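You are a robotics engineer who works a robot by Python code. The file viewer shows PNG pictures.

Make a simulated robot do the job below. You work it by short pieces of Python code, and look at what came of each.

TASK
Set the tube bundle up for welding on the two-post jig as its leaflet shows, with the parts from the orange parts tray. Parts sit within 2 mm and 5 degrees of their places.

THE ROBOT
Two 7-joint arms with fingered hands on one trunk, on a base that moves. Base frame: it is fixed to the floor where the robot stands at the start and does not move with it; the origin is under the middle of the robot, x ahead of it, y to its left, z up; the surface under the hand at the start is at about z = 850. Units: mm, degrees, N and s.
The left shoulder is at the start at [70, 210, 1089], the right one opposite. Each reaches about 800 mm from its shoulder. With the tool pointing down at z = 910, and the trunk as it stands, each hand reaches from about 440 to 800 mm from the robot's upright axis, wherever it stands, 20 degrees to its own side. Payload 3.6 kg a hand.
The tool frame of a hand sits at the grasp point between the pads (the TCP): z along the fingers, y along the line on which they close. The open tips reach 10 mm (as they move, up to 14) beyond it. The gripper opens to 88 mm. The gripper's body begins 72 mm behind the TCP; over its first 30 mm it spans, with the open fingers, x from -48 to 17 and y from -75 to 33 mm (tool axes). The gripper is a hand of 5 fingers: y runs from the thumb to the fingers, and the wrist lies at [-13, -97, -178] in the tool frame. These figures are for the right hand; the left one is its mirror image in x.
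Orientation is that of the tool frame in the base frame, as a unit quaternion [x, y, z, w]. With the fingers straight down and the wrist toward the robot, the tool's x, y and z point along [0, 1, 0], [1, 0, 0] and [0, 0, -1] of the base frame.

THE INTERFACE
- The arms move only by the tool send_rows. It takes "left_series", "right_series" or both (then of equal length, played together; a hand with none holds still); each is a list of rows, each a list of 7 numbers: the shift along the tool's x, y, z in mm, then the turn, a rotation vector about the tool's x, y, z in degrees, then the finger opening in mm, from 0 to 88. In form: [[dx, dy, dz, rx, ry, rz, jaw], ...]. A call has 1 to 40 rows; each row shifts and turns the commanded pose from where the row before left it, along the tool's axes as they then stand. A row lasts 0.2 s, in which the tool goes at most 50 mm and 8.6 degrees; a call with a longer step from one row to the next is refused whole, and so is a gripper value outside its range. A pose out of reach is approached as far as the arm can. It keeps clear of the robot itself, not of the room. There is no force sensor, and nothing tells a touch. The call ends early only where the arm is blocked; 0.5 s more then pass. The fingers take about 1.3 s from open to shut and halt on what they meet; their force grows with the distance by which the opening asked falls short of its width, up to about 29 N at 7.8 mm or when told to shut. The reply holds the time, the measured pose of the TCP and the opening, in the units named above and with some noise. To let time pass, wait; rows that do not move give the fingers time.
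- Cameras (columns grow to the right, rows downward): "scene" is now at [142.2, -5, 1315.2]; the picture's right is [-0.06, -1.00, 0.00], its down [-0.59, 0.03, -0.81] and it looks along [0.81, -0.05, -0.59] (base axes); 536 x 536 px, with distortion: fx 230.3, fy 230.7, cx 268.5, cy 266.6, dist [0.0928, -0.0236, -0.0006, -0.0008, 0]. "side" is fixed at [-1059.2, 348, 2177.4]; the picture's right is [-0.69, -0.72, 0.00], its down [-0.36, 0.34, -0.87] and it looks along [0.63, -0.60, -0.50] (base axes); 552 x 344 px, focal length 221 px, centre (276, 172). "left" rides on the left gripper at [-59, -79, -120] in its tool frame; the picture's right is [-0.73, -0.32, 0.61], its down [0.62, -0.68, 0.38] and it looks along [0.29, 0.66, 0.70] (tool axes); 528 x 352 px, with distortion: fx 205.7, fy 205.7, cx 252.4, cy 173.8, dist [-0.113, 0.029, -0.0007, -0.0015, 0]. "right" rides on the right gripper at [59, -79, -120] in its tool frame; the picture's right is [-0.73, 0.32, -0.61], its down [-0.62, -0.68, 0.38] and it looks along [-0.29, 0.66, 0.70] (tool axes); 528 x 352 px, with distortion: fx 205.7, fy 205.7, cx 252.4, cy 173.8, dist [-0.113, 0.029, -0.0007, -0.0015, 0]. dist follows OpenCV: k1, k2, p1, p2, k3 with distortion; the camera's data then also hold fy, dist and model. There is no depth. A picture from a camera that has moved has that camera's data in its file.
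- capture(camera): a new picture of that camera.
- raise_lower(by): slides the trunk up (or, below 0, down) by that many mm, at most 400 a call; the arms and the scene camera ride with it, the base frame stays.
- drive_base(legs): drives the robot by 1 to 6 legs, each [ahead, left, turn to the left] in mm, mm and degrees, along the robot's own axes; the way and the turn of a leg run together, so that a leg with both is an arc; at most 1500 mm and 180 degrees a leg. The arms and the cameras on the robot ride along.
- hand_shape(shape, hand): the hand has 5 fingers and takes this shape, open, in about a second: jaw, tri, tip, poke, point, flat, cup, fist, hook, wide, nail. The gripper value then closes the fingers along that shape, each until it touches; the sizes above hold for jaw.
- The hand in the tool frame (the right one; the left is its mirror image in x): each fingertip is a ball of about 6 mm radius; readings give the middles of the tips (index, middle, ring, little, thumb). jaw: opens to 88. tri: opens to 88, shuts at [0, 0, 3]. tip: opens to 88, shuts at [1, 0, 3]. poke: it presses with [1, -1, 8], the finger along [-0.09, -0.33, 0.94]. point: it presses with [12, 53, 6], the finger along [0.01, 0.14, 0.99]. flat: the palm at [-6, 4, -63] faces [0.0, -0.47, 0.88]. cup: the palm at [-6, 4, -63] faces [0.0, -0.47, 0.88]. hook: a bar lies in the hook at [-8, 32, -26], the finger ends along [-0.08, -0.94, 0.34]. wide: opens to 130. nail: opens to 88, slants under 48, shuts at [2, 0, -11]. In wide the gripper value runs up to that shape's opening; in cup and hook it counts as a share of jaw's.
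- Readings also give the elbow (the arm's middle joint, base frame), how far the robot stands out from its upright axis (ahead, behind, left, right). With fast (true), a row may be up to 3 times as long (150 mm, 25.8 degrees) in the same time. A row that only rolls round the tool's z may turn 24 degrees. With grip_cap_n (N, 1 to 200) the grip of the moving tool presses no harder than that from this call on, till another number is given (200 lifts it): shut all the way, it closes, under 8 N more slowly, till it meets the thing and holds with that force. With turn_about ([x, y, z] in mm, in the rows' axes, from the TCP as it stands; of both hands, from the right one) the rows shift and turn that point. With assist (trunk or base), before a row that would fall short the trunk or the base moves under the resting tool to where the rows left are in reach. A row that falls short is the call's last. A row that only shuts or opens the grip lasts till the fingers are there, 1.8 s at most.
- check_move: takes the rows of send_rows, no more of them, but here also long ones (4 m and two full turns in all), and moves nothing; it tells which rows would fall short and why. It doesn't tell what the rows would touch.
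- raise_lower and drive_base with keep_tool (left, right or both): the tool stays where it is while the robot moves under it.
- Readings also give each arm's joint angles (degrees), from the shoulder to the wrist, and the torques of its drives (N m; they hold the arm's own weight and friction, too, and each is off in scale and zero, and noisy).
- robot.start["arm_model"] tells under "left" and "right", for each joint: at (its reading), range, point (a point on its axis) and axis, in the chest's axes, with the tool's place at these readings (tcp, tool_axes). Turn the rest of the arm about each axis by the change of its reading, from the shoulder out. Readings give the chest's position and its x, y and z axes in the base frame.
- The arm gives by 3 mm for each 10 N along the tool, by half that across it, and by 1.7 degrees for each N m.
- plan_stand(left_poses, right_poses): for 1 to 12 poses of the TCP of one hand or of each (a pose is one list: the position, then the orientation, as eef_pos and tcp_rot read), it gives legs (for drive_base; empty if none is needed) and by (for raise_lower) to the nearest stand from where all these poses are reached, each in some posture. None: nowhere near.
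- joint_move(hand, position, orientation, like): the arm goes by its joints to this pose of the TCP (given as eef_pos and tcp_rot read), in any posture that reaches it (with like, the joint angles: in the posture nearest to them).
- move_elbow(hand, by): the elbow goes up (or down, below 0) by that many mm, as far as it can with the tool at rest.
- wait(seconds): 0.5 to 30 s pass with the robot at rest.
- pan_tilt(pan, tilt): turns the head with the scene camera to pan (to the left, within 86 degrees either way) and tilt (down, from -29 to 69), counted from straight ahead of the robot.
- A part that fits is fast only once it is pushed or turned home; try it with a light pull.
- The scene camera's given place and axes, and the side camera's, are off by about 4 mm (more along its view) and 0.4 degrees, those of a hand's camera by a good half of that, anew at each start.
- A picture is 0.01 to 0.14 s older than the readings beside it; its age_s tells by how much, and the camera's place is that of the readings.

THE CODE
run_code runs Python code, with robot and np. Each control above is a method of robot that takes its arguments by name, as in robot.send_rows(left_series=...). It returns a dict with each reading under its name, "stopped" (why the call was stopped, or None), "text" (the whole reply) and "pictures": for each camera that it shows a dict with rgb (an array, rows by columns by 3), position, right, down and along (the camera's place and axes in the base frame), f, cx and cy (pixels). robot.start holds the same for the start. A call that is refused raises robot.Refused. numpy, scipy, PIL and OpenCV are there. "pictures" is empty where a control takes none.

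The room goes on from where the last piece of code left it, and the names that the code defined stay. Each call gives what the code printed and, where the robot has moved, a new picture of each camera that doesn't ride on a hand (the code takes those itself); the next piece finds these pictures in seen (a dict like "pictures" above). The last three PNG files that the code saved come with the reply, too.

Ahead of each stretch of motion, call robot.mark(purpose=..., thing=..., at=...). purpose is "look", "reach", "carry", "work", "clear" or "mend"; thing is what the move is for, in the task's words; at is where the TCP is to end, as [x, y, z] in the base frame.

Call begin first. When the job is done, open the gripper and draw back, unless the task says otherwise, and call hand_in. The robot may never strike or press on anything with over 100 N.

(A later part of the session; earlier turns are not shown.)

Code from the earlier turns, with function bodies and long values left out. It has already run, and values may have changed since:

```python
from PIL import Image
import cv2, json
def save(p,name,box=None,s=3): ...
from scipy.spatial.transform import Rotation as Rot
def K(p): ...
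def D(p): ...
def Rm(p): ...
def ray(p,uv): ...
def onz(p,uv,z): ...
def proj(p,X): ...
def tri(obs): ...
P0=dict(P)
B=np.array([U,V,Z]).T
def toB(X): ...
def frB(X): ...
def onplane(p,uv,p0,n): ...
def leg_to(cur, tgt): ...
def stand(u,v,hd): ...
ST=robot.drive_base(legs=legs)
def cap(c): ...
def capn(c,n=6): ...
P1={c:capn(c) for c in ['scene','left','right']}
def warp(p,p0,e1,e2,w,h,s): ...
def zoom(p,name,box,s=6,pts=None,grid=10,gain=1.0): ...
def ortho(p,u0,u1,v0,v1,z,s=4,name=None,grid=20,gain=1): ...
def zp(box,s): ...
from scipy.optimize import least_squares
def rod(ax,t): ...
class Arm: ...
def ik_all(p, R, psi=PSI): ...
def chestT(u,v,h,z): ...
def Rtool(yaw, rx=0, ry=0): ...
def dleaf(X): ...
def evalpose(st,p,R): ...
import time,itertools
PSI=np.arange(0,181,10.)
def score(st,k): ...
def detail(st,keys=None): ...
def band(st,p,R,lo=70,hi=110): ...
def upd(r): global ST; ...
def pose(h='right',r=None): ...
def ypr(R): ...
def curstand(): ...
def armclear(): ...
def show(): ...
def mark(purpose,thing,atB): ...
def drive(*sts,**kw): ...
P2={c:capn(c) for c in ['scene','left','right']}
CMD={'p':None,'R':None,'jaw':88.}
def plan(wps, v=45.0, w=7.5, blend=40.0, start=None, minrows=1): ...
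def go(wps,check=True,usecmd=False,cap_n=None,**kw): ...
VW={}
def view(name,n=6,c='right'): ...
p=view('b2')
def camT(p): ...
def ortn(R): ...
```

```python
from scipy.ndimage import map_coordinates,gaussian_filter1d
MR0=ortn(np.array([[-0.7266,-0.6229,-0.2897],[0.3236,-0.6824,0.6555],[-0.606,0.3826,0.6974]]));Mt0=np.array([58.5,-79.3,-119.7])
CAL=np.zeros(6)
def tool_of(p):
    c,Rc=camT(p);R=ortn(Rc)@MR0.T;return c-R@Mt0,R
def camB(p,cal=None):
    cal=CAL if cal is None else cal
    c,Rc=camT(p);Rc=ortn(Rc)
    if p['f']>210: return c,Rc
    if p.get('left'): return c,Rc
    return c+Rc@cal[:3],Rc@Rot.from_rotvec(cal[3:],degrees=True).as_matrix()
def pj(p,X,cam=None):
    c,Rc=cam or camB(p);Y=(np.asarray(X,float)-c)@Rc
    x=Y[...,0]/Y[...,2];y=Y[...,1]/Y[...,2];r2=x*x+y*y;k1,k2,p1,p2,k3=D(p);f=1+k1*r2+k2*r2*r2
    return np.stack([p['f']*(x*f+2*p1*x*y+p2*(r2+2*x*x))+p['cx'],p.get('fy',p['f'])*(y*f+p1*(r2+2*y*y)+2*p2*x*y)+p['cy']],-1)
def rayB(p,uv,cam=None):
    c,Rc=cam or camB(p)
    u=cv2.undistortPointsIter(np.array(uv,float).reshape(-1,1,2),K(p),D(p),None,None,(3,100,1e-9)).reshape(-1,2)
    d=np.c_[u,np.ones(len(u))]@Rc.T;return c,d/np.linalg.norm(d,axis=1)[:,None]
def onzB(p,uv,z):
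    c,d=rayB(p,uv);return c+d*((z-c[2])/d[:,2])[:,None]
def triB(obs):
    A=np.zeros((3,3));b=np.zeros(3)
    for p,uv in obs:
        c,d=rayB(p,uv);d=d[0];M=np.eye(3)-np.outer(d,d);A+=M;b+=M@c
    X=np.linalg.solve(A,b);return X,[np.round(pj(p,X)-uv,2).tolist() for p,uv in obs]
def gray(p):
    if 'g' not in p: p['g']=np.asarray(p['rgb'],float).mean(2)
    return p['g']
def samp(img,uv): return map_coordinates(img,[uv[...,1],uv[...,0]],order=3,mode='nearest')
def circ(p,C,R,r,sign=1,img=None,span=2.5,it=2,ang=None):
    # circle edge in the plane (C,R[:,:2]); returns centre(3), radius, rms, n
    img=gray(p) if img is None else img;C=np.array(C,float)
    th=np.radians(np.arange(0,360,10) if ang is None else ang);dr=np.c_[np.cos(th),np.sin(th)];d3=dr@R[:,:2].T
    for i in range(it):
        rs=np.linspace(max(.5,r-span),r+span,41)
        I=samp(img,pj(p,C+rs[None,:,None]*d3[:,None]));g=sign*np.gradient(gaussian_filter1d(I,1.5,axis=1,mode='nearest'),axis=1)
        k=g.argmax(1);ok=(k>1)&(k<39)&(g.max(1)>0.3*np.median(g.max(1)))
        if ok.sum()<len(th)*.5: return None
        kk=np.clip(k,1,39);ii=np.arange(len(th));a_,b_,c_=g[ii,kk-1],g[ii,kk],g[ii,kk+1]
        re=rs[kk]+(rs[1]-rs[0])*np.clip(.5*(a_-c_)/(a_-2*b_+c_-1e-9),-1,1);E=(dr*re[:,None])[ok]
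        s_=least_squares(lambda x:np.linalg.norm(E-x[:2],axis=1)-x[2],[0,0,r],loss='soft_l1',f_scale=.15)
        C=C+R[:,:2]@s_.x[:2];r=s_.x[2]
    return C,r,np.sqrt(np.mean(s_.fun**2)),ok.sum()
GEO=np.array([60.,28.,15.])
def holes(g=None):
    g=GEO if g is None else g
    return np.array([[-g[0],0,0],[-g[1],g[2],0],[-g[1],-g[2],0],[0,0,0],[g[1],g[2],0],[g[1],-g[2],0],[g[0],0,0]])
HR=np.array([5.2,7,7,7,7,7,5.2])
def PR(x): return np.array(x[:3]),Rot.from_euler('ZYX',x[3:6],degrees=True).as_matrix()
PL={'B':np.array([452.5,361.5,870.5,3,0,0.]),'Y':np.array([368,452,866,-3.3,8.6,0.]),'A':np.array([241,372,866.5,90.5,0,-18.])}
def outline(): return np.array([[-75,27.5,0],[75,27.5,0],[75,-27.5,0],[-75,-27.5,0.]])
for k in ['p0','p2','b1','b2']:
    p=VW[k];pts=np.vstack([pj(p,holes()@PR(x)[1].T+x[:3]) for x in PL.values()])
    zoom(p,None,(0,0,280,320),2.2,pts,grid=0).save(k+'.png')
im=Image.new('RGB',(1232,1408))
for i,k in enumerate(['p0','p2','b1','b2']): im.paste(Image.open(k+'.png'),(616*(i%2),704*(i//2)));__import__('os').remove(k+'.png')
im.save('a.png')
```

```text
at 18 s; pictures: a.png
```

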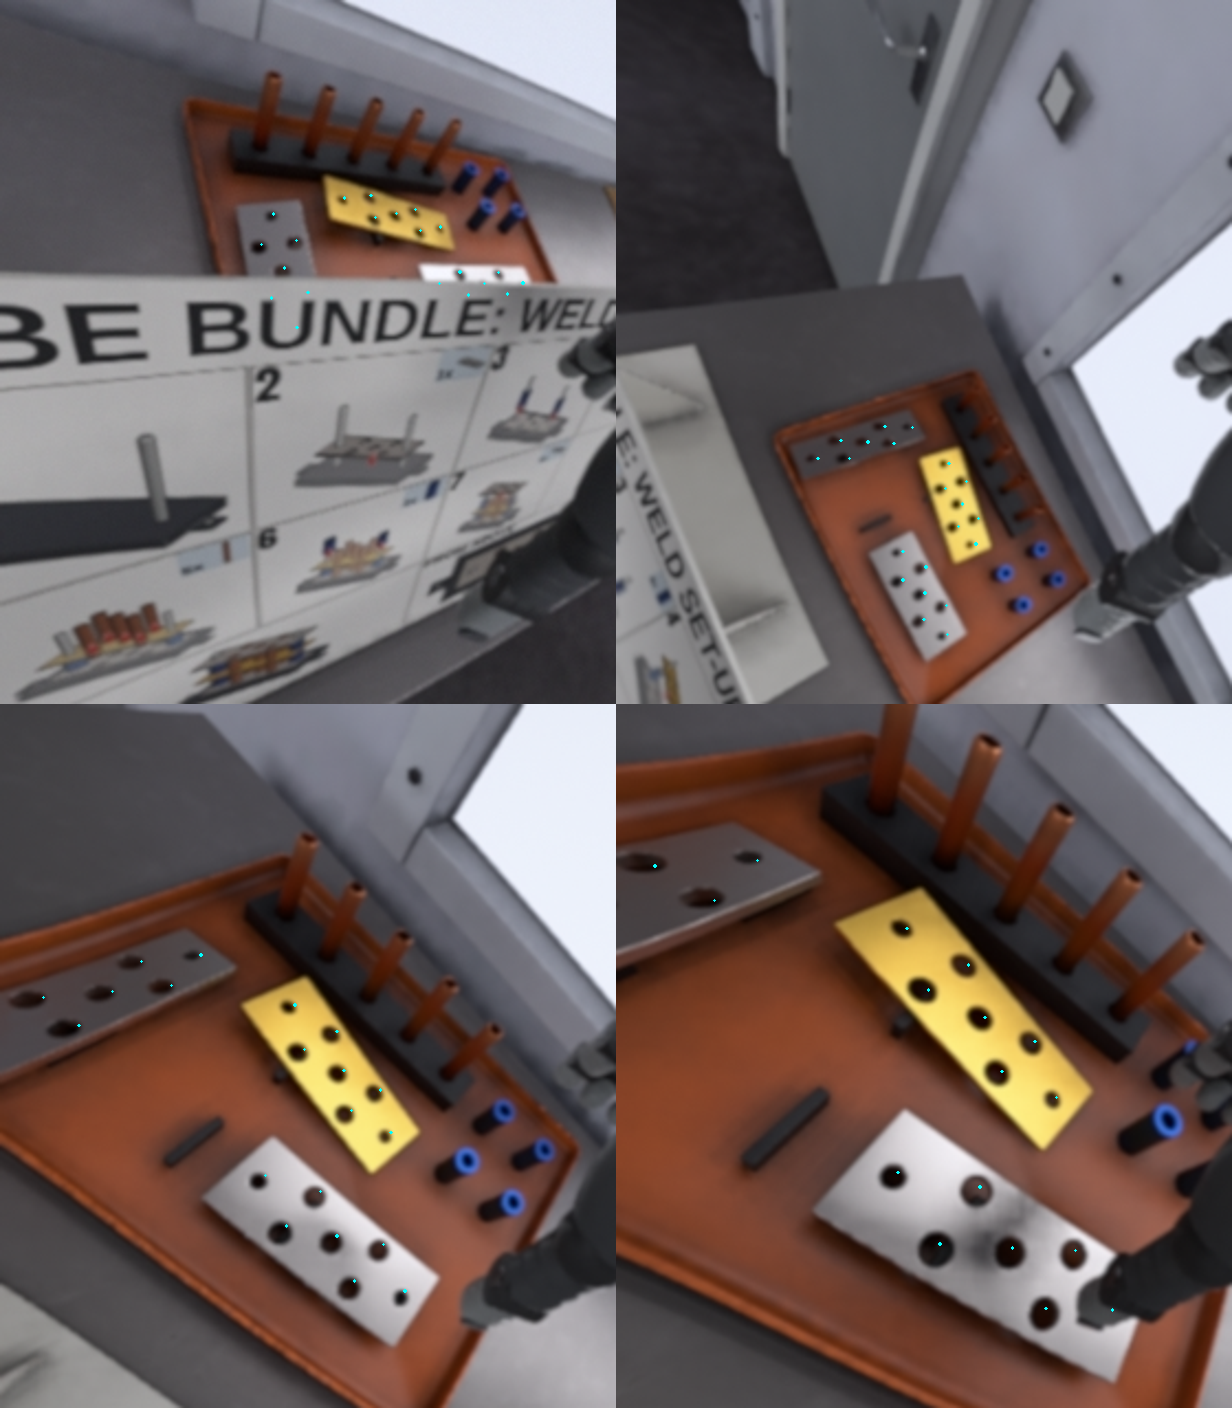

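```python
from scipy.ndimage import gaussian_filter
def snap(p,C,R,r,rng=7,img=None):
    # best dark disc near C in its plane
    img=gray(p) if img is None else img
    st=.5;n=int((rng+r+3)/st);g=np.arange(-n,n+1)*st;xx,yy=np.meshgrid(g,g)
    I=samp(img,pj(p,C+xx[...,None]*R[:,0]+yy[...,None]*R[:,1])).astype(np.float32)
    m=int((r+3)/st);g2=np.arange(-m,m+1)*st;rr=np.hypot(*np.meshgrid(g2,g2))
    inn=(rr<r-.5);out=(rr>r+.5)&(rr<r+3);T=(out/out.sum()-inn/inn.sum()).astype(np.float32)
    S=cv2.matchTemplate(I,T,cv2.TM_CCORR);j,i=np.unravel_index(S.argmax(),S.shape);o=(S.shape[0]-1)/2
    return C+(i-o)*st*R[:,0]+(j-o)*st*R[:,1]
def holeobs(p,C,R,idx,rng=7,v=False):
    out=[]
    for i in idx:
        c=snap(p,C+R@holes()[i],R,HR[i],rng);f=circ(p,c,R,HR[i],span=3)
        if f is None: continue
        out.append((i,pj(p,f[0]),f[1],f[2]))
        if v: print(i,np.round(f[0],2).tolist(),round(f[1],2),round(f[2],2),f[3])
    return out
vis={'p0':{'Y':range(7),'A':[6,4,5]},'p2':{'Y':range(7),'B':range(7),'A':range(7)},'b1':{'Y':range(7),'B':range(7),'A':[2,3,4,5,6]},'b2':{'Y':range(7),'B':range(6),'A':[5,6]}}
def collect(rng=7):
    OB=[]
    for k in vis:
        for n,idx in vis[k].items():
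            for i,uv,r,e in holeobs(VW[k],*PR(PL[n]),idx,rng): OB.append((k,n,i,uv,r,e))
    return OB
def bundle(OB,sp=.05,sr=.01,verbose=True):
    global CAL,GEO
    ks=sorted(set(o[0] for o in OB));ns=list(PL)
    def unpack(x): return x[:6],x[6:9],{n:x[9+6*i:15+6*i] for i,n in enumerate(ns)},{k:x[9+6*len(ns)+6*i:15+6*len(ns)+6*i] for i,k in enumerate(ks)}
    def f(x,raw=False):
        cal,g,pl,dv=unpack(x);cams={k:camB(VW[k],cal+dv[k]) for k in ks};H=holes(g);W={n:H@PR(pl[n])[1].T+pl[n][:3] for n in ns}
        e=np.array([pj(VW[k],W[n][i],cams[k])-uv for k,n,i,uv,r,_ in OB])
        if raw: return e
        w=np.array([(.5 if o[1]=='A' else .12) for o in OB])[:,None]
        return np.r_[(e/w).ravel(),cal[:3]/2,cal[3:]/.3,(g-[60,28,15])/[.5,1,1],np.concatenate([dv[k]/np.r_[[sp]*3,[sr]*3] for k in ks])]
    x0=np.r_[CAL,GEO,np.concatenate([PL[n] for n in ns]),np.zeros(6*len(ks))]
    s_=least_squares(f,x0,loss='soft_l1',f_scale=1.5);cal,g,pl,dv=unpack(s_.x);e=f(s_.x,True)
    sd=np.sqrt(np.diag(np.linalg.inv(s_.jac.T@s_.jac)))
    CAL=cal.copy();GEO=g.copy();PL.update({n:pl[n].copy() for n in ns})
    if verbose:
        print('cost',round(s_.cost,1),'cal',np.round(cal,2).tolist(),'sd',np.round(sd[:9],2).tolist(),'geo',np.round(g,2).tolist())
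        for n in ns: print(n,np.round(pl[n],2).tolist())
        for k in ks:
            print(k,np.round(dv[k],2).tolist(),{n:np.round(np.sqrt(np.mean([e[j]**2 for j,o in enumerate(OB) if o[0]==k and o[1]==n])),2) for n in ns if any(o[0]==k and o[1]==n for o in OB)})
OB=collect();bundle(OB,verbose=False);OB=collect(3);bundle(OB)
bundle(OB,.7,.05)
for n in PL: print(n,[(o[0],o[2],round(o[4],2)) for o in OB if o[1]==n and o[0]=='b2'])
```

```text
cost 78.7 cal [-0.87, 3.37, -9.55, -0.25, 0.83, 0.97] sd [1.97, 1.44, 2.71, 0.09, 0.06, 0.23, 0.11, 0.06, 0.08] geo [60.17, 28.09, 15.09]
B [453.05, 351.15, 876.9, 2.1, 0.09, 0.29]
Y [368.99, 443.08, 872.78, -5.05, 7.83, -0.82]
A [239.78, 365.5, 872.52, 89.41, -1.25, -18.36]
b1 [0.01, -0.39, 0.06, 0.18, 0.01, 0.01] {'B': np.float64(0.13), 'Y': np.float64(0.06), 'A': np.float64(0.24)}
b2 [-0.01, 0.12, -0.04, -0.01, -0.0, -0.01] {'B': np.float64(0.06), 'Y': np.float64(0.06), 'A': np.float64(0.23)}
p0 [-0.0, -0.0, 0.0, 0.0, -0.0, 0.0] {'Y': np.float64(0.07), 'A': np.float64(0.28)}
p2 [0.0, 0.01, -0.01, -0.01, -0.0, -0.01] {'B': np.float64(0.1), 'Y': np.float64(0.1), 'A': np.float64(0.25)}
cost 14.9 cal [-0.87, 0.01, -0.81, 0.04, 0.41, -0.11] sd [1.7, 1.45, 1.8, 0.16, 0.14, 0.23, 0.17, 0.09, 0.08] geo [59.99, 28.02, 15.05]
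B [453.02, 357.52, 872.75, 3.22, 0.02, -0.11]
Y [367.55, 447.8, 867.07, -3.91, 7.74, -1.16]
A [240.42, 367.92, 866.98, 90.48, -1.03, -18.98]
b1 [-0.21, -0.92, 0.91, 0.02, 0.01, 0.02] {'B': np.float64(0.05), 'Y': np.float64(0.03), 'A': np.float64(0.08)}
b2 [-0.38, 0.86, -0.75, -0.03, -0.01, 0.0] {'B': np.float64(0.03), 'Y': np.float64(0.04), 'A': np.float64(0.05)}
p0 [0.15, -0.23, -0.03, 0.01, 0.01, 0.01] {'Y': np.float64(0.07), 'A': np.float64(0.15)}
p2 [0.33, 0.26, -0.15, -0.0, 0.0, -0.04] {'B': np.float64(0.06), 'Y': np.float64(0.08), 'A': np.float64(0.11)}
B [('b2', 0, np.float64(5.06)), ('b2', 1, np.float64(7.22)), ('b2', 2, np.float64(7.1)), ('b2', 3, np.float64(6.94)), ('b2', 4, np.float64(7.01)), ('b2', 5, np.float64(7.01))]
Y [('b2', 0, np.float64(4.87)), ('b2', 1, np.float64(6.93)), ('b2', 2, np.float64(6.92)), ('b2', 3, np.float64(6.82)), ('b2', 4, np.float64(6.93)), ('b2', 5, np.float64(6.89)), ('b2', 6, np.float64(4.77))]
A [('b2', 5, np.float64(6.74)), ('b2', 6, np.float64(4.9))]
at 18 s; pictures: none, as the robot has not moved
```

```python
def rest(): upd(robot.wait(seconds=0.5))
for i in range(4):
    rest();p=cap('right');t_,R_=tool_of(p);t2,R2=pose()
    o=holeobs(p,*PR(PL['B']),[0,3,5],3)
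    print(ST['t'],np.round(t_,2).tolist(),np.round(ypr(R_),2).tolist(),np.round(t2,2).tolist(),np.round(ypr(R2),2).tolist(),np.round(np.mean([x[1] for x in o],0),2).tolist(),ST['right_joint angles'])
p=VW['b2'];print(np.round(tool_of(p)[0],2).tolist(),np.round(np.mean([x[1] for x in holeobs(p,*PR(PL['B']),[0,3,5],3)],0),2).tolist())
```

```text
18.0 [458.7, 382.33, 964.64] [93.08, -0.23, 0.09] [458.39, 381.74, 965.1] [93.16, -0.11, 0.04] [166.42, 247.0] [80.3, 39.4, -122.7, 94.1, 33.3, -60.5, 115.0]
18.5 [458.7, 382.35, 964.74] [93.08, -0.24, 0.09] [458.39, 381.74, 965.2] [93.16, -0.11, 0.04] [166.33, 247.02] [80.3, 39.4, -122.7, 94.1, 33.3, -60.5, 115.0]
19.0 [458.64, 382.42, 964.74] [93.08, -0.24, 0.09] [458.39, 381.74, 965.2] [93.16, -0.11, 0.04] [166.31, 247.06] [80.3, 39.4, -122.7, 94.1, 33.3, -60.5, 115.0]
19.6 [458.63, 382.43, 964.75] [93.08, -0.24, 0.08] [458.39, 381.74, 965.2] [93.16, -0.11, 0.04] [166.36, 247.04] [80.3, 39.4, -122.7, 94.1, 33.3, -60.5, 115.0]
[458.8, 382.46, 964.46] [166.24, 246.68]
at 20 s; pictures: scene, side
```

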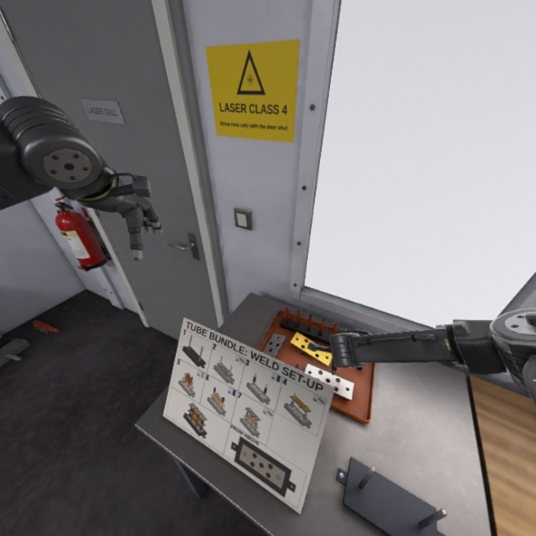

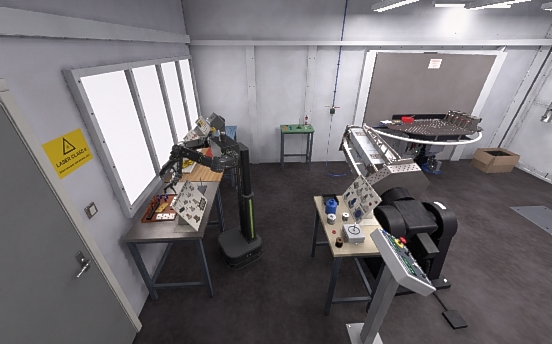

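```python
t1,R1_=VW['b1']['tcp'];Rc1=Rtool(100);pc1=np.array([470,372,1080.])
Rc2=Rc1@R1_.T@Rtool(93);pc2=pc1+Rc1@R1_.T@(np.array([458,378,965.])-t1)
CMD.update(p=pc2,R=Rc2);print(np.round(pc2,2).tolist(),ypr(Rc2).round(2).tolist())
bundle(OB,1.5,.06)
def mount():
    return Mt0+MR0@CAL[:3],MR0@Rot.from_rotvec(CAL[3:],degrees=True).as_matrix()
def cam_from_tool(t,R):
    mt,mR=mount();return t+R@mt,R@mR
def tool_from_cam(c,Rc):
    mt,mR=mount();R=Rc@mR.T;return c-R@mt,R
def locate(p,Xs,uvs,sp=2.,sr=.1,px=.12):
    c0,R0_=camB(p);Xs=np.array(Xs);uvs=np.array(uvs)
    def cam(x): return c0+x[:3],Rot.from_rotvec(x[3:],degrees=True).as_matrix()@R0_
    s_=least_squares(lambda x:np.r_[((pj(p,Xs,cam(x))-uvs)/px).ravel(),x[:3]/sp,x[3:]/sr],np.zeros(6),loss='soft_l1',f_scale=1.5)
    return cam(s_.x),s_.x,np.sqrt(np.mean((pj(p,Xs,cam(s_.x))-uvs)**2))
for k,pc in [('p2',np.array([418.3,348.3,1424.7])),('b1',pc1),('b2',pc2)]:
    o=[x for x in OB if x[0]==k and x[1]!='A']
    cm,x,e=locate(VW[k],[PR(PL[n])[1]@holes()[i]+PL[n][:3] for _,n,i,*_2 in o],[x[3] for x in o])
    t_,R_=tool_from_cam(*cm);print(k,'true-cmd',np.round(t_-pc,2).tolist(),ypr(R_).round(2).tolist(),'corr',x.round(2).tolist(),round(e,3))
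p=VW['b2'];t_,R_=tool_of(p)
zoom(p,'a.png',(190,130,340,300),6,pj(p,p['tips']@R_.T+t_),gain=1.8);print(p['tips'])
```

```text
[457.94, 381.22, 965.55] [93.13, -0.02, 0.26]
cost 11.9 cal [-0.13, 0.17, -0.22, 0.02, 0.28, -0.07] sd [1.78, 1.64, 1.81, 0.2, 0.18, 0.24, 0.24, 0.12, 0.09] geo [59.98, 28.01, 15.05]
B [453.11, 357.4, 872.48, 3.23, 0.11, -0.19]
Y [367.64, 447.63, 866.8, -3.9, 7.84, -1.23]
A [240.54, 367.75, 867.03, 90.49, -0.96, -18.9]
b1 [-0.44, -0.91, 0.88, 0.01, 0.01, 0.02] {'B': np.float64(0.05), 'Y': np.float64(0.03), 'A': np.float64(0.07)}
b2 [-0.81, 0.94, -0.99, -0.02, -0.01, 0.01] {'B': np.float64(0.03), 'Y': np.float64(0.04), 'A': np.float64(0.05)}
p0 [0.33, -0.32, -0.02, 0.01, 0.01, 0.0] {'Y': np.float64(0.07), 'A': np.float64(0.15)}
p2 [0.86, 0.39, -0.02, 0.01, 0.0, -0.03] {'B': np.float64(0.06), 'Y': np.float64(0.08), 'A': np.float64(0.1)}
p2 true-cmd [-0.38, -1.74, -0.29] [121.27, -0.09, -0.13] corr [0.69, 0.37, 0.26, 0.02, -0.02, 0.04] 0.069
b1 true-cmd [-1.34, -2.54, -2.34] [99.88, -0.02, -0.28] corr [-0.73, 0.89, -0.56, 0.02, 0.03, -0.01] 0.042
b2 true-cmd [0.68, -0.36, -1.26] [93.02, -0.13, 0.08] corr [-0.22, -1.5, -0.11, -0.04, 0.0, -0.02] 0.036
[[  4.8  46.2   2.8]
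 [ -8.7  46.    2.7]
 [-23.1  45.6  -0.3]
 [-35.8  45.2 -14.9]
 [  0.3 -44.9   1.8]]
at 20 s; pictures: a.png
```

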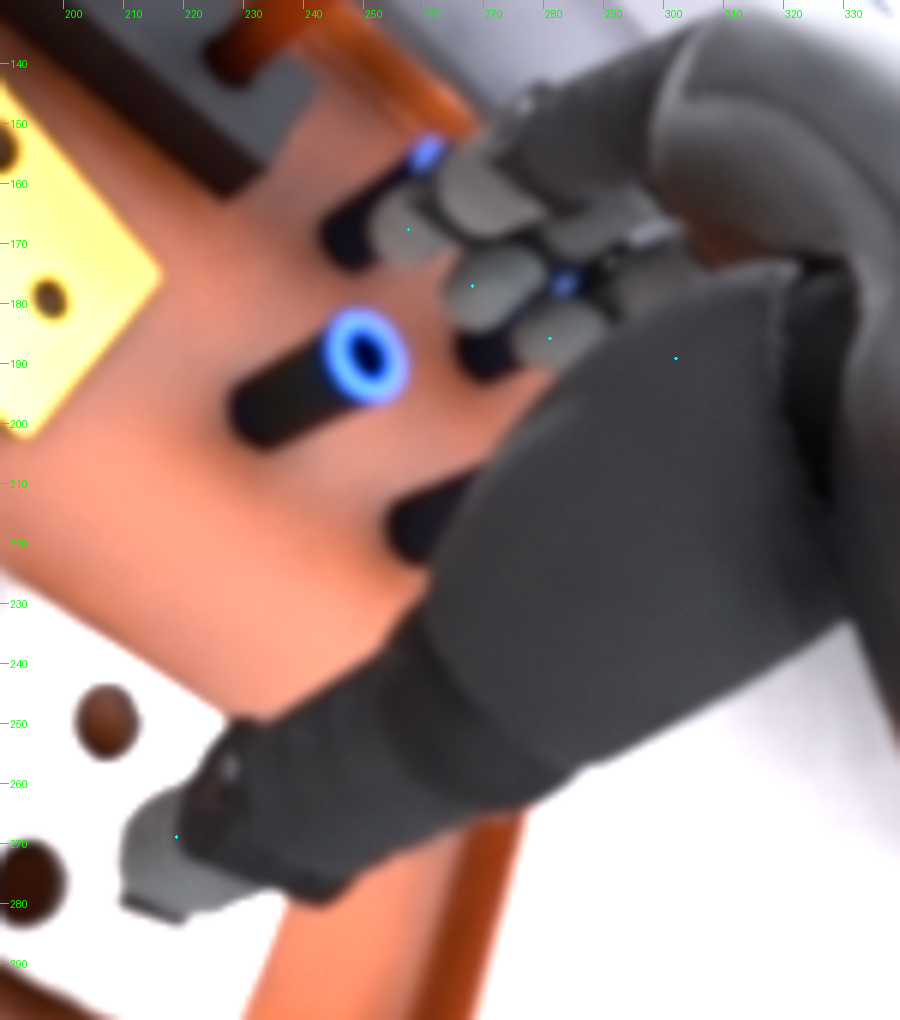

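```python
print(triB([(VW['p1'],(264,97.5)),(VW['p2'],(70.5,338)),(P2['scene'],(334,388)),(P1['scene'],(316,198))]))
for p_ in [(455,372,930),(451,362,905),(450,358,890),(449,357,870)]:
    r=evalpose(curstand(),p_,Rtool(93.2));k=(PSI>=90)&(PSI<=130);print(p_,r[1][k].round(),r[2][k].round())
```

```text
(array([ 475.4,  205.4, 1114.5]), [[0.62, -0.07], [-0.94, 0.13], [0.76, -0.0], [-0.58, 0.37]])
(455, 372, 930) [15. 18. 21. 18.  8.] [22. 23. 23. 23. 23.]
(451, 362, 905) [16. 19. 22. 18.  8.] [12. 12. 13. 13. 13.]
(450, 358, 890) [18. 20. 23. 18.  8.] [12. 12. 12. 11. 11.]
(449, 357, 870) [20. 22. 25. 19.  9.] [18. 17. 16. 14. 11.]
at 20 s; pictures: none, as the robot has not moved
```

```python
OFF=np.array([.7,-.4,-1.2])  # true - commanded
def goT(wps,**kw): return go([(np.array(p,float)-OFF,R,j) for p,R,j in wps],usecmd=True,**kw)
goT([([450,360,895],Rtool(93.2),78)],v=30)
p=view('b3');save(p,'r.png',None,2)
def fitplate(p,C,R,idx,rng=5,cam=None,sr=None,v=True):
    # plate pose in bench frame given the camera pose
    for it in range(2):
        o=holeobs(p,C,R,idx,rng if it==0 else 2);C0,R0_=C.copy(),R.copy()
        def f(x):
            Rx=Rot.from_rotvec(x[3:],degrees=True).as_matrix()@R0_
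            return np.r_[((pj(p,holes()[[k[0] for k in o]]@Rx.T+C0+x[:3])-[k[1] for k in o])/.1).ravel(),x[:3]/20,x[3:]/(10 if sr is None else sr)]
        s_=least_squares(f,np.zeros(6),loss='soft_l1',f_scale=2);C=C0+s_.x[:3];R=Rot.from_rotvec(s_.x[3:],degrees=True).as_matrix()@R0_
    sd=np.sqrt(np.diag(np.linalg.inv(s_.jac.T@s_.jac)))
    if v: print('plate',C.round(2).tolist(),Rot.from_matrix(R).as_euler('ZYX',degrees=True).round(2).tolist(),'rms px',np.sqrt(np.mean((s_.fun[:-6]*.1)**2)).round(3),'sd',sd.round(2).tolist(),[(k[0],round(float(k[2]),1)) for k in o])
    return C,R
C_,R_=fitplate(p,*PR(PL['B']),[0,1,2,3]);t_,Rt=tool_from_cam(*camB(p));print('tool',t_,'plate in tool',Rt.T@(C_-t_))
```

```text
rows 4 err [0.47, -0.31, 1.1] [0.11, 0.04, -0.04]
t 20.9 tcp [449.8 360.1 897.3] yaw,rx,ry [93.16, -0.11, 0.04] open 77.1 q [  72.   32. -124.   85.   28.  -58.  122.] psi/clear [115.  11. 206.] stand [ 538.6 -203.4  121.3 1385.7]
plate [451.88, 355.69, 872.97] [3.29, 0.13, -0.29] rms px 0.03 sd [0.07, 0.16, 0.27, 0.45, 0.37, 0.18] [(0, 5.2), (1, 7.3), (2, 7.2), (3, 7.3)]
tool [448.2 357.2 896.5] plate in tool [-3.7 -1.8 23.5]
at 21 s; pictures: scene, side, r.png
```

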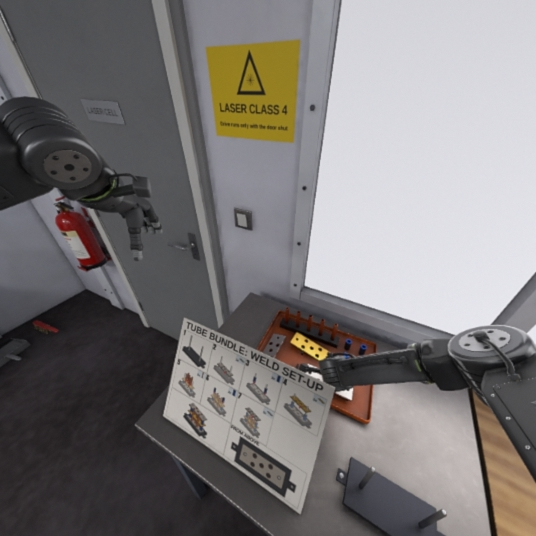

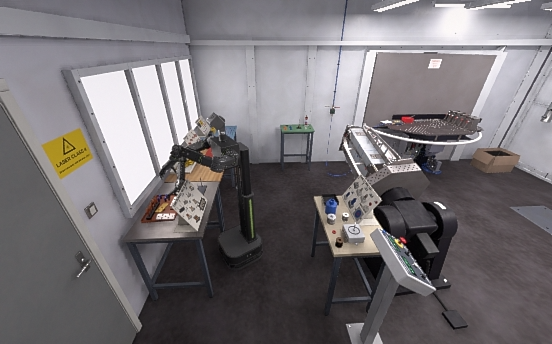

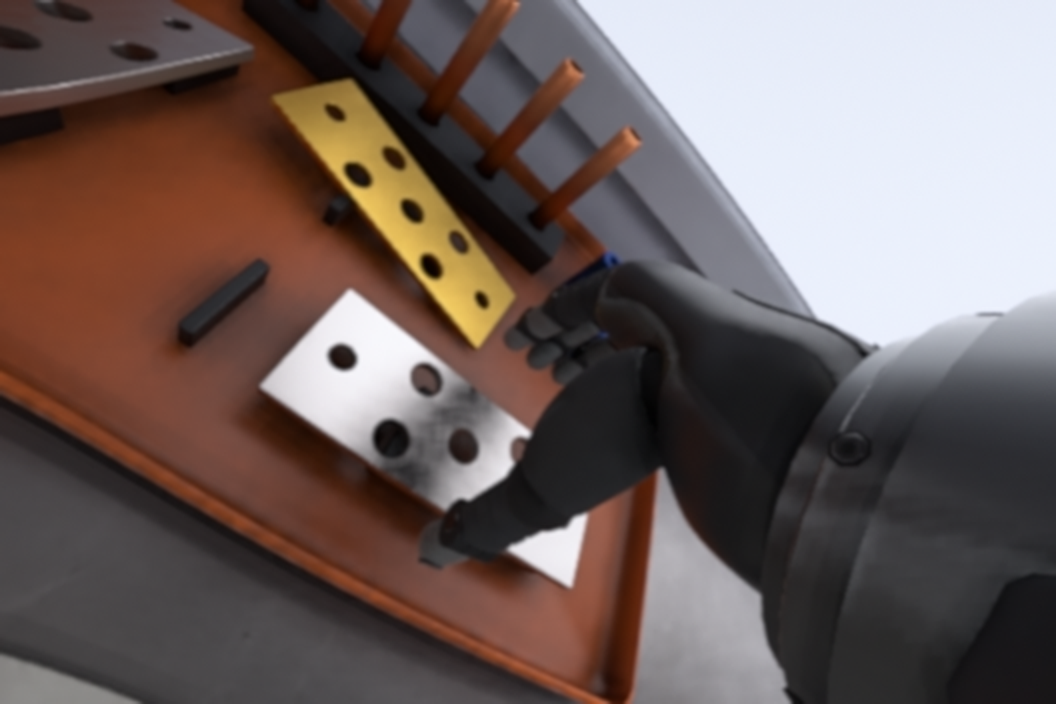

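```python
def rel(dt,dr=(0,0,0),jaw=None,**kw):
    R=CMD['R'];return go([(CMD['p']+R@np.array(dt,float),R@Rot.from_rotvec(dr,degrees=True).as_matrix(),jaw)],usecmd=True,**kw)
def grip(j,cap_n=None,n=1):
    ex={} if cap_n is None else {'grip_cap_n':cap_n}
    upd(robot.send_rows(right_series=[[0,0,0,0,0,0,float(j)]]*n,**ex));CMD['jaw']=float(j);show();print(ST['right_fingertips'])
rel([.3,-1.8,25],jaw=70,v=15)
p=view('b4',4)
C_,R_=fitplate(p,*PR(PL['B']),[0,1,2,3]);t_,Rt=tool_from_cam(*camB(p));print('tool',t_,'plate in tool',Rt.T@(C_-t_));print(ST['right_fingertips'])
grip(0,20)
p=view('b5',4);save(p,'r.png',None,2)
C_,R_=fitplate(p,*PR(PL['B']),[0,1,2]);t_,Rt=tool_from_cam(*camB(p));print('tool',t_,'plate in tool',Rt.T@(C_-t_))
```

```text
rows 4 err [-0.99, -1.0, 0.9] [-0.04, 0.11, -0.04]
t 22.0 tcp [448.1 357.6 872.1] yaw,rx,ry [93.16, 0.04, 0.11] open 71.9 q [  68.   30. -124.   80.   26.  -56.  123.] psi/clear [115.  13. 186.] stand [ 538.6 -203.5  121.3 1385.7]
plate [452.49, 356.33, 872.4] [3.3, -0.12, -0.29] rms px 0.025 sd [0.06, 0.15, 0.21, 0.35, 0.28, 0.16] [(0, 5.3), (1, 7.3), (2, 7.3), (3, 7.4)]
tool [447.9 356.3 870.9] plate in tool [-4.6 -0.2 -1.5]
[[5.5, 40.9, 4.4], [-8.8, 40.6, 3.0], [-22.9, 41.7, -0.1], [-36.5, 42.0, -13.8], [-0.3, -42.2, 2.7]]
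t 23.8 tcp [448.4 357.3 872. ] yaw,rx,ry [93.16, 0.04, 0.11] open 49.1 q [  68.   30. -124.   80.   26.  -56.  123.] psi/clear [115.  13. 186.] stand [ 538.8 -203.6  121.3 1385.7]
[[4.8, 27.0, 3.5], [-9.2, 28.6, 2.5], [-23.0, 27.2, -0.2], [-36.6, 25.3, -10.8], [-0.6, -32.9, 3.2]]
plate [453.06, 354.14, 872.16] [2.88, 0.1, -0.23] rms px 0.0 sd [0.06, 0.25, 0.41, 0.39, 0.43, 0.22] [(0, 5.3), (1, 7.2), (2, 7.3)]
tool [448.1 355.9 870.9] plate in tool [-4.8 -2.  -1.2]
at 24 s; pictures: scene, side, r.png
```

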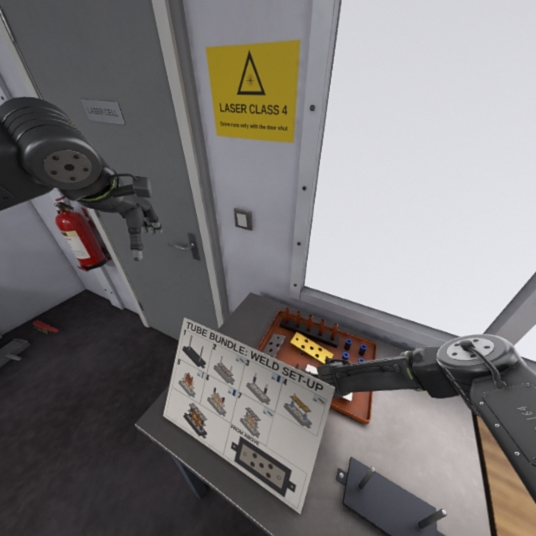

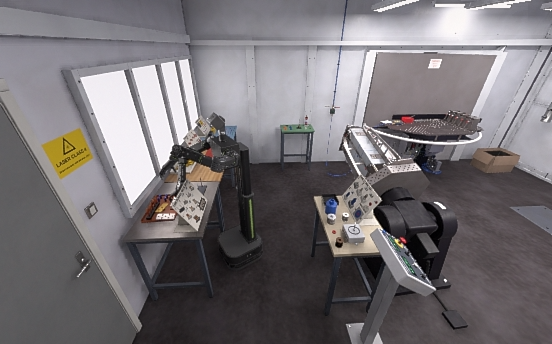

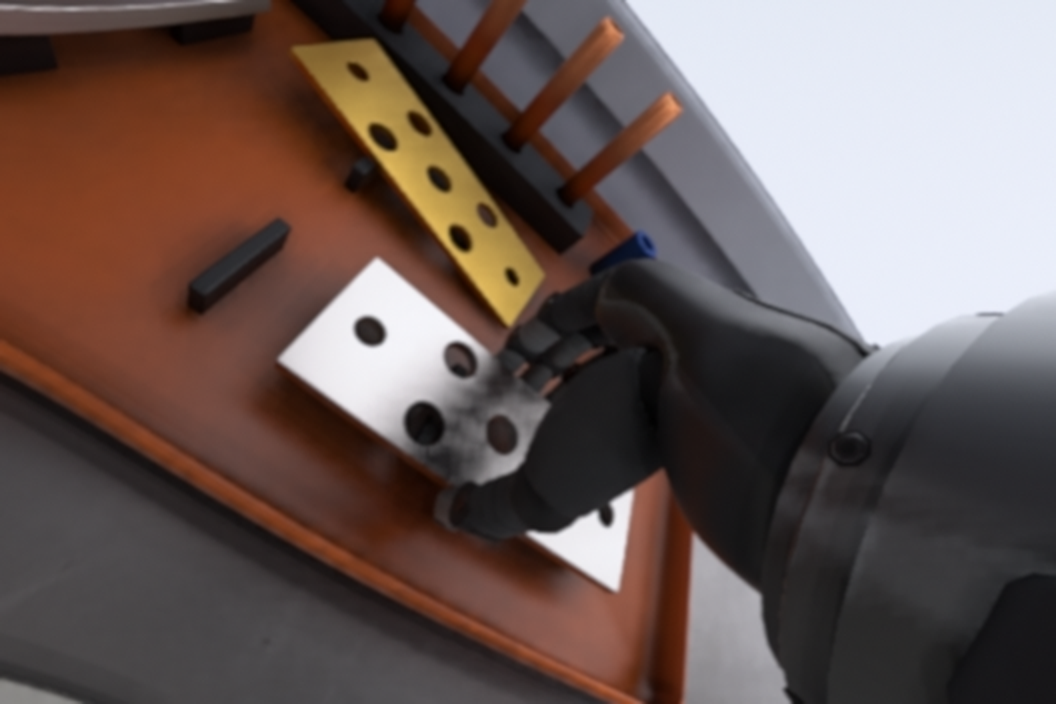

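```python
mark('carry','first steel plate',[640,160,880])
goT([([449,359,892],Rtool(93.2),None),([500,375,935],Rtool(92),None),([650,320,1015],Rtool(90),None)],v=35,blend=40)
p=view('b6');save(p,'r.png',None,2)
t_,Rt=tool_from_cam(*camB(p))
C_,R_=fitplate(p,t_+Rt@[-4.8,-2,-1.2],Rt@np.diag([-1,1,-1.]),[0,1,2,3]);print('plate in tool',Rt.T@(C_-t_),Rot.from_matrix(Rt.T@R_@np.diag([-1,1,-1.])).as_rotvec(degrees=True))
G={'Jlo':([640,162,878],Rtool(90)),'Jhi':([640,162,1000],Rtool(90)),'JSl':([584,160,1022],Rtool(100)),'JT':([616,145,1030],Rtool(90)),'mid':([620,300,1020],Rtool(100)),'S':([481,460,885],Rtool(110)),'T1':([239,506,945],Rtool(100)),'A':([240,368,866],Rtool(180,18)),'Y':([368,448,866],Rtool(86,0,8))}
res=[]
for u,v,h,z in itertools.product(range(200,351,25),range(-275,-149,25),(90,100,110,120),(1386,)):
    st=(u,v,h,z)
    if np.hypot(u-40,v-35)<315: continue
    row=list(st)
    for k,(p_,R) in G.items():
        b=band(st,p_,R,110,120);row.append(min(b[0],b[1]/2))
    res.append(row)
res=np.array(res);print(list(G));m=res[:,4:11].min(1);print(res[np.argsort(-m)[:12]].round(0))
```

```text
rows 10 err [-0.24, 0.83, 1.5] [-0.08, 0.21, 0.22]
t 26.4 tcp [ 649.1  321.2 1017.7] yaw,rx,ry [90.22, 0.08, 0.21] open 44.4 q [  82.   80. -124.  126.   18.  -63.  108.] psi/clear [112. 149. 358.] stand [ 540.6 -203.6  121.3 1385.9]
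plate [652.35, 316.89, 1025.0] [7.34, 8.69, -23.42] rms px 0.52 sd [0.13, 0.34, 0.35, 0.45, 0.39, 0.26] [(0, 5.4), (1, 5.3), (2, 6.9), (3, 4.3)]
plate in tool [-3.7 -3.  -7.4] [23.9  6.9 -8.7]
['Jlo', 'Jhi', 'JSl', 'JT', 'mid', 'S', 'T1', 'A', 'Y']
[[ 275. -225.  110. 1386.    9.    8.   10.   10.    9.   25.   23.   12.    5.]
 [ 250. -225.  110. 1386.    7.   10.   12.   14.   11.   21.   27.   15.    5.]
 [ 225. -225.  110. 1386.    6.   12.   15.   13.   12.   17.   27.   16.    4.]
 [ 275. -200.  110. 1386.    5.    7.    8.    8.   13.   32.   25.   23.   11.]
 [ 300. -200.  110. 1386.    7.    4.    5.    4.   11.   36.   25.   21.   12.]
 [ 250. -200.  110. 1386.    3.   10.   11.    9.   14.   28.   25.   24.    9.]
 [ 300. -175.  110. 1386.    3.    3.    3.    2.   12.   37.   23.   23.   18.]
 [ 275. -175.  100. 1386.   17.    2.    4.    6.   22.   32.   22.   18.   10.]
 [ 275. -175.  110. 1386.    2.    7.    6.    4.   14.   38.   23.   23.   17.]
 [ 300. -250.  120. 1386.    1.    9.   11.    6.   16.   26.   28.   14.    6.]
 [ 350. -225.  120. 1386.    3.    3.    2.    1.   14.   40.   27.   19.   14.]
 [ 325. -225.  120. 1386.    1.    5.    5.    2.   16.   37.   27.   22.   13.]]
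at 26 s; pictures: scene, side, r.png
```

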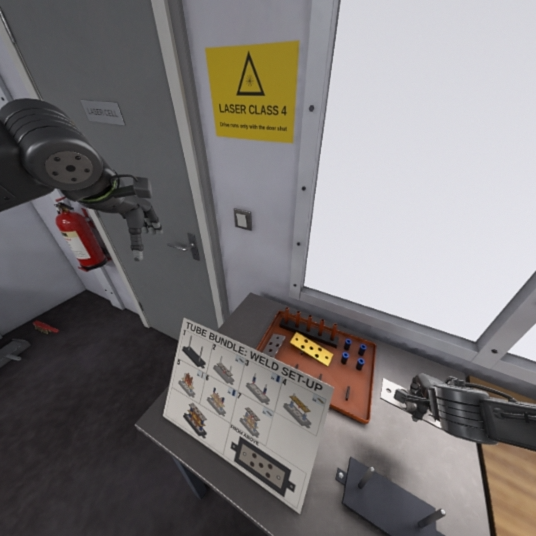

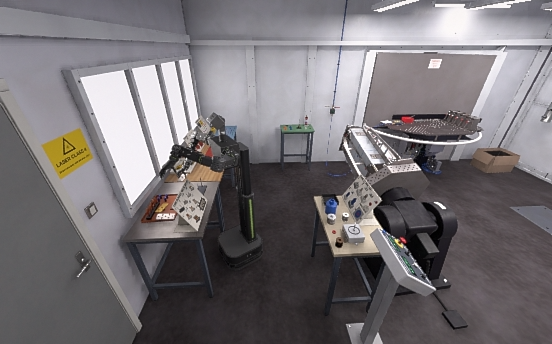

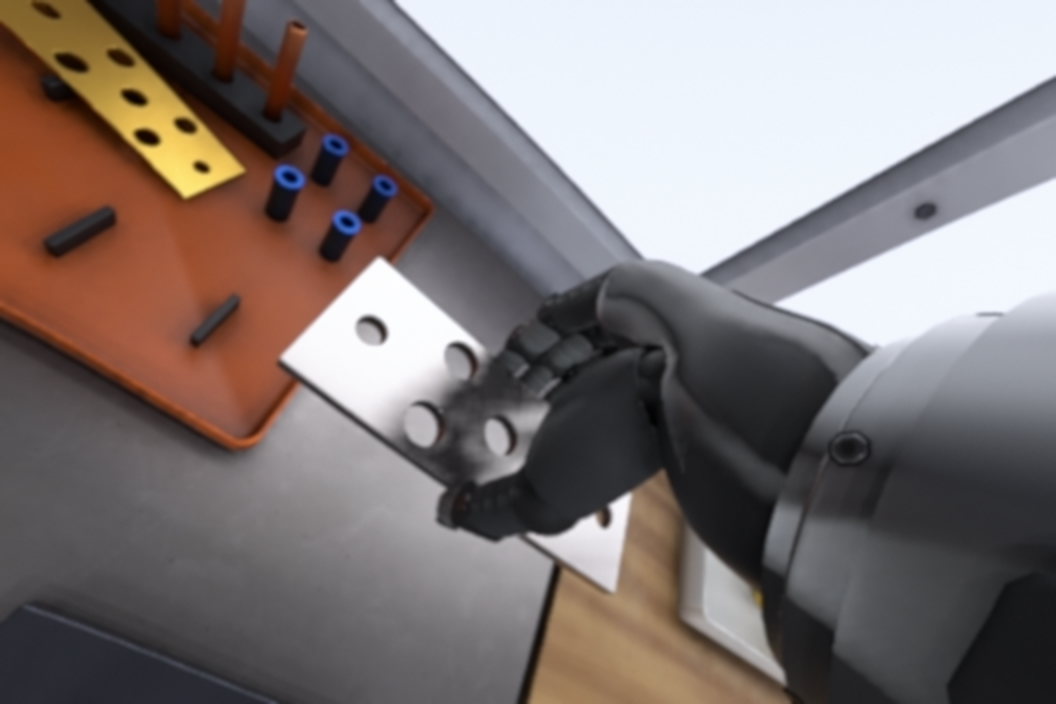

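```python
print(ST['right_fingertips'])
GS=(265,-215,108)
drive(GS,keep_tool='right')
print(ST['right_fingertips'])
p=view('b7');save(p,'r.png',None,2)
```

```text
[[5.8, 28.2, 2.8], [-9.2, 28.6, 2.5], [-23.0, 27.2, -0.2], [-36.2, 22.8, -10.1], [-0.6, -32.9, 3.2]]
t 32.5 tcp [ 652.5  318.4 1017.5] yaw,rx,ry [89.75, 0.17, -0.19] open 44.4 q [  78.   96. -116.  102.   41.  -25.   60.] psi/clear [118. 150. 325.] stand [ 267.3 -215.4  108.  1387.3]
[[5.8, 28.2, 2.8], [-9.2, 28.6, 2.5], [-23.0, 27.2, -0.2], [-36.2, 22.8, -10.1], [-0.6, -32.9, 3.2]]
at 33 s; pictures: scene, side, r.png
```

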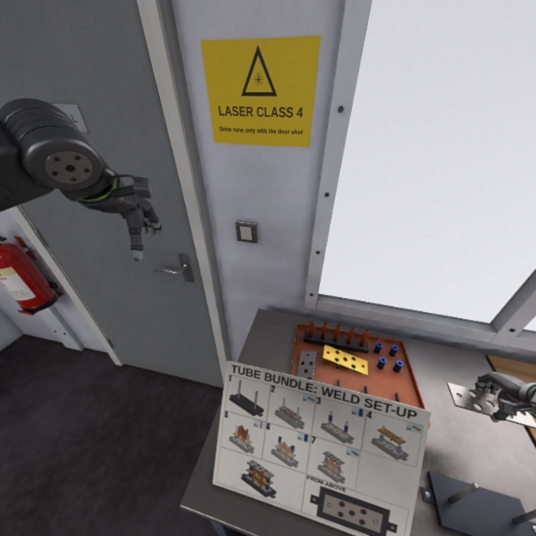

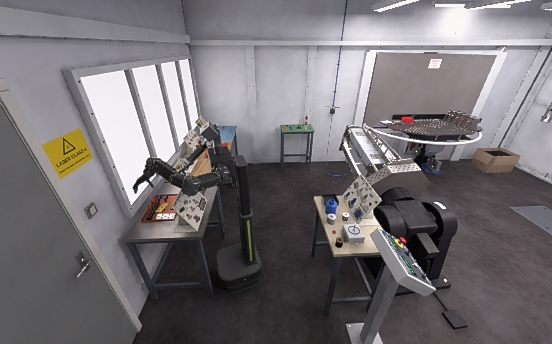

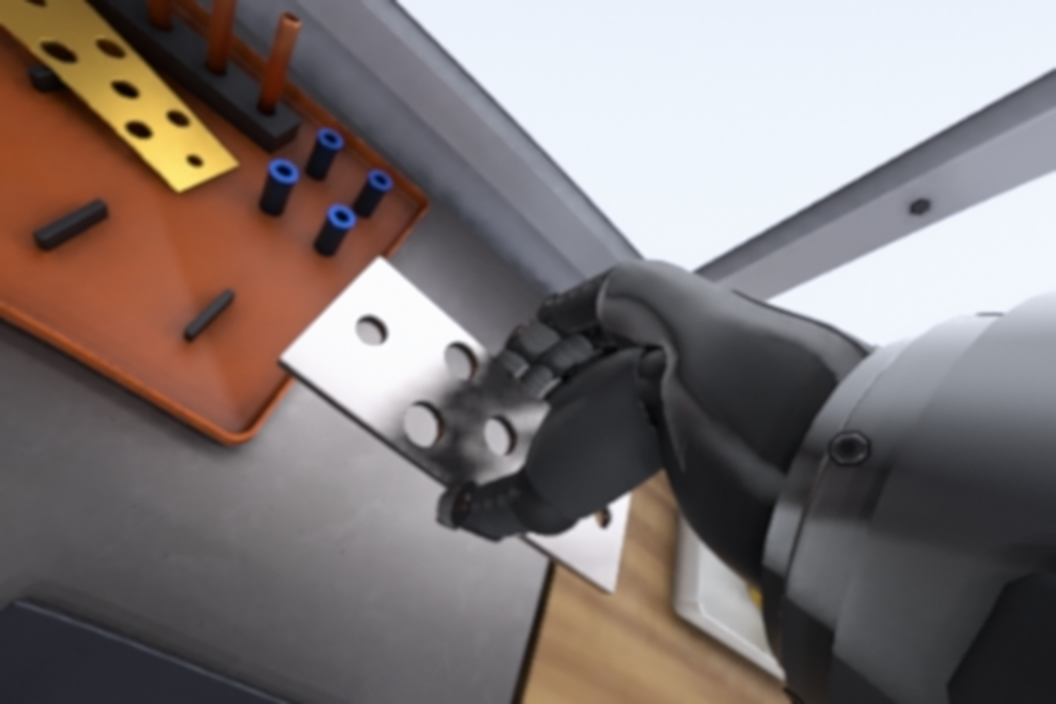

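```python
upd(robot.pan_tilt(pan=-45,tilt=55))
t_,Rt=tool_from_cam(*camB(p));t2,R2=pose();CMD.update(p=(t_+t2)/2,R=Rot.from_matrix(np.array([Rt,R2])).mean().as_matrix());OFF=np.zeros(3)
goT([([640,232,1008],Rtool(90),None)],v=35)
p=view('j1');save(p,'r.png',None,2);S2=capn('scene')
```

```text
rows 5 err [-0.97, 0.27, -3.4] [-0.28, -0.23, -0.36]
t 36.3 tcp [ 639.   232.3 1004.6] yaw,rx,ry [89.64, 0.28, -0.23] open 44.7 q [  80.  107. -125.  117.   18.  -27.   77.] psi/clear [121. 143. 339.] stand [ 267.3 -215.   108.  1387.4]
at 36 s; pictures: scene, side, r.png
```

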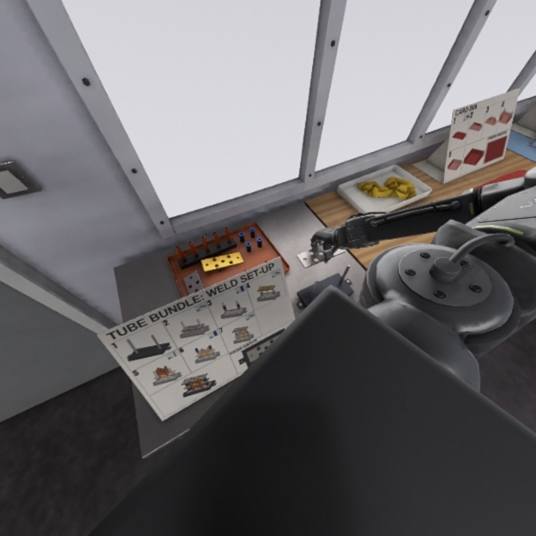

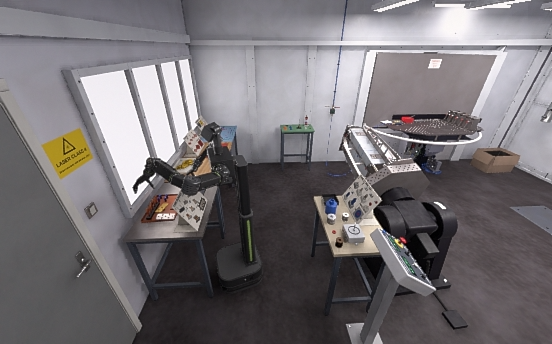

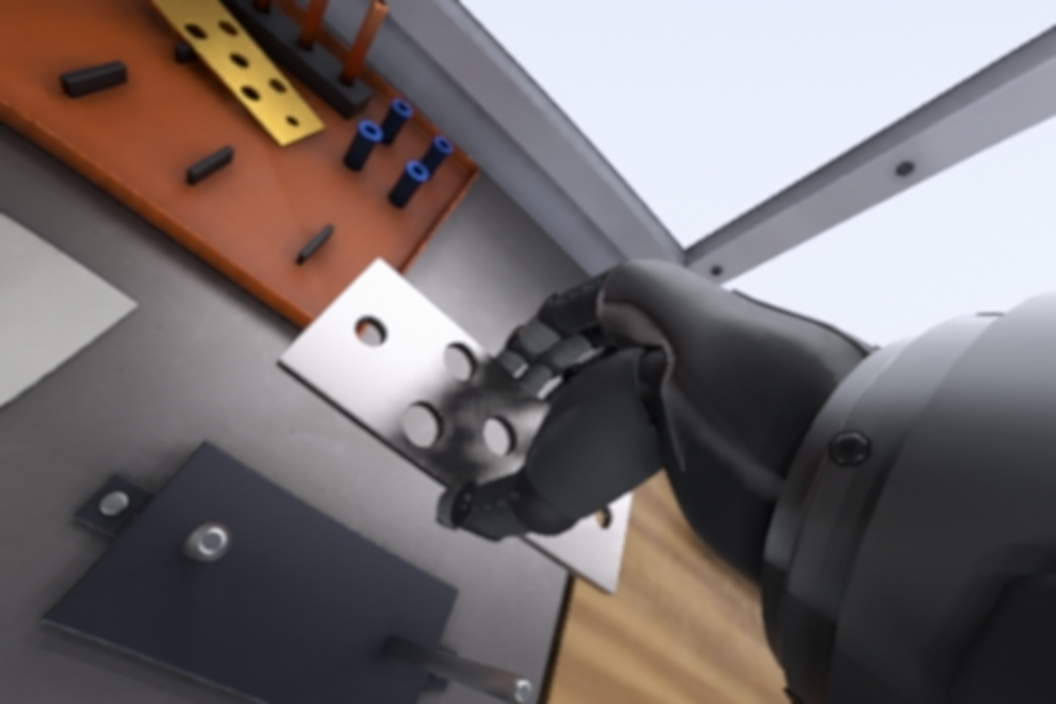

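```python
zoom(p,'a.png',(15,210,145,330),8,gain=1.5)
zoom(p,'b.png',(180,280,290,352),10,gain=1.5)
zoom(p,'c.png',(130,120,330,305),6)
```

```text
at 36 s; pictures: a.png, b.png, c.png
```

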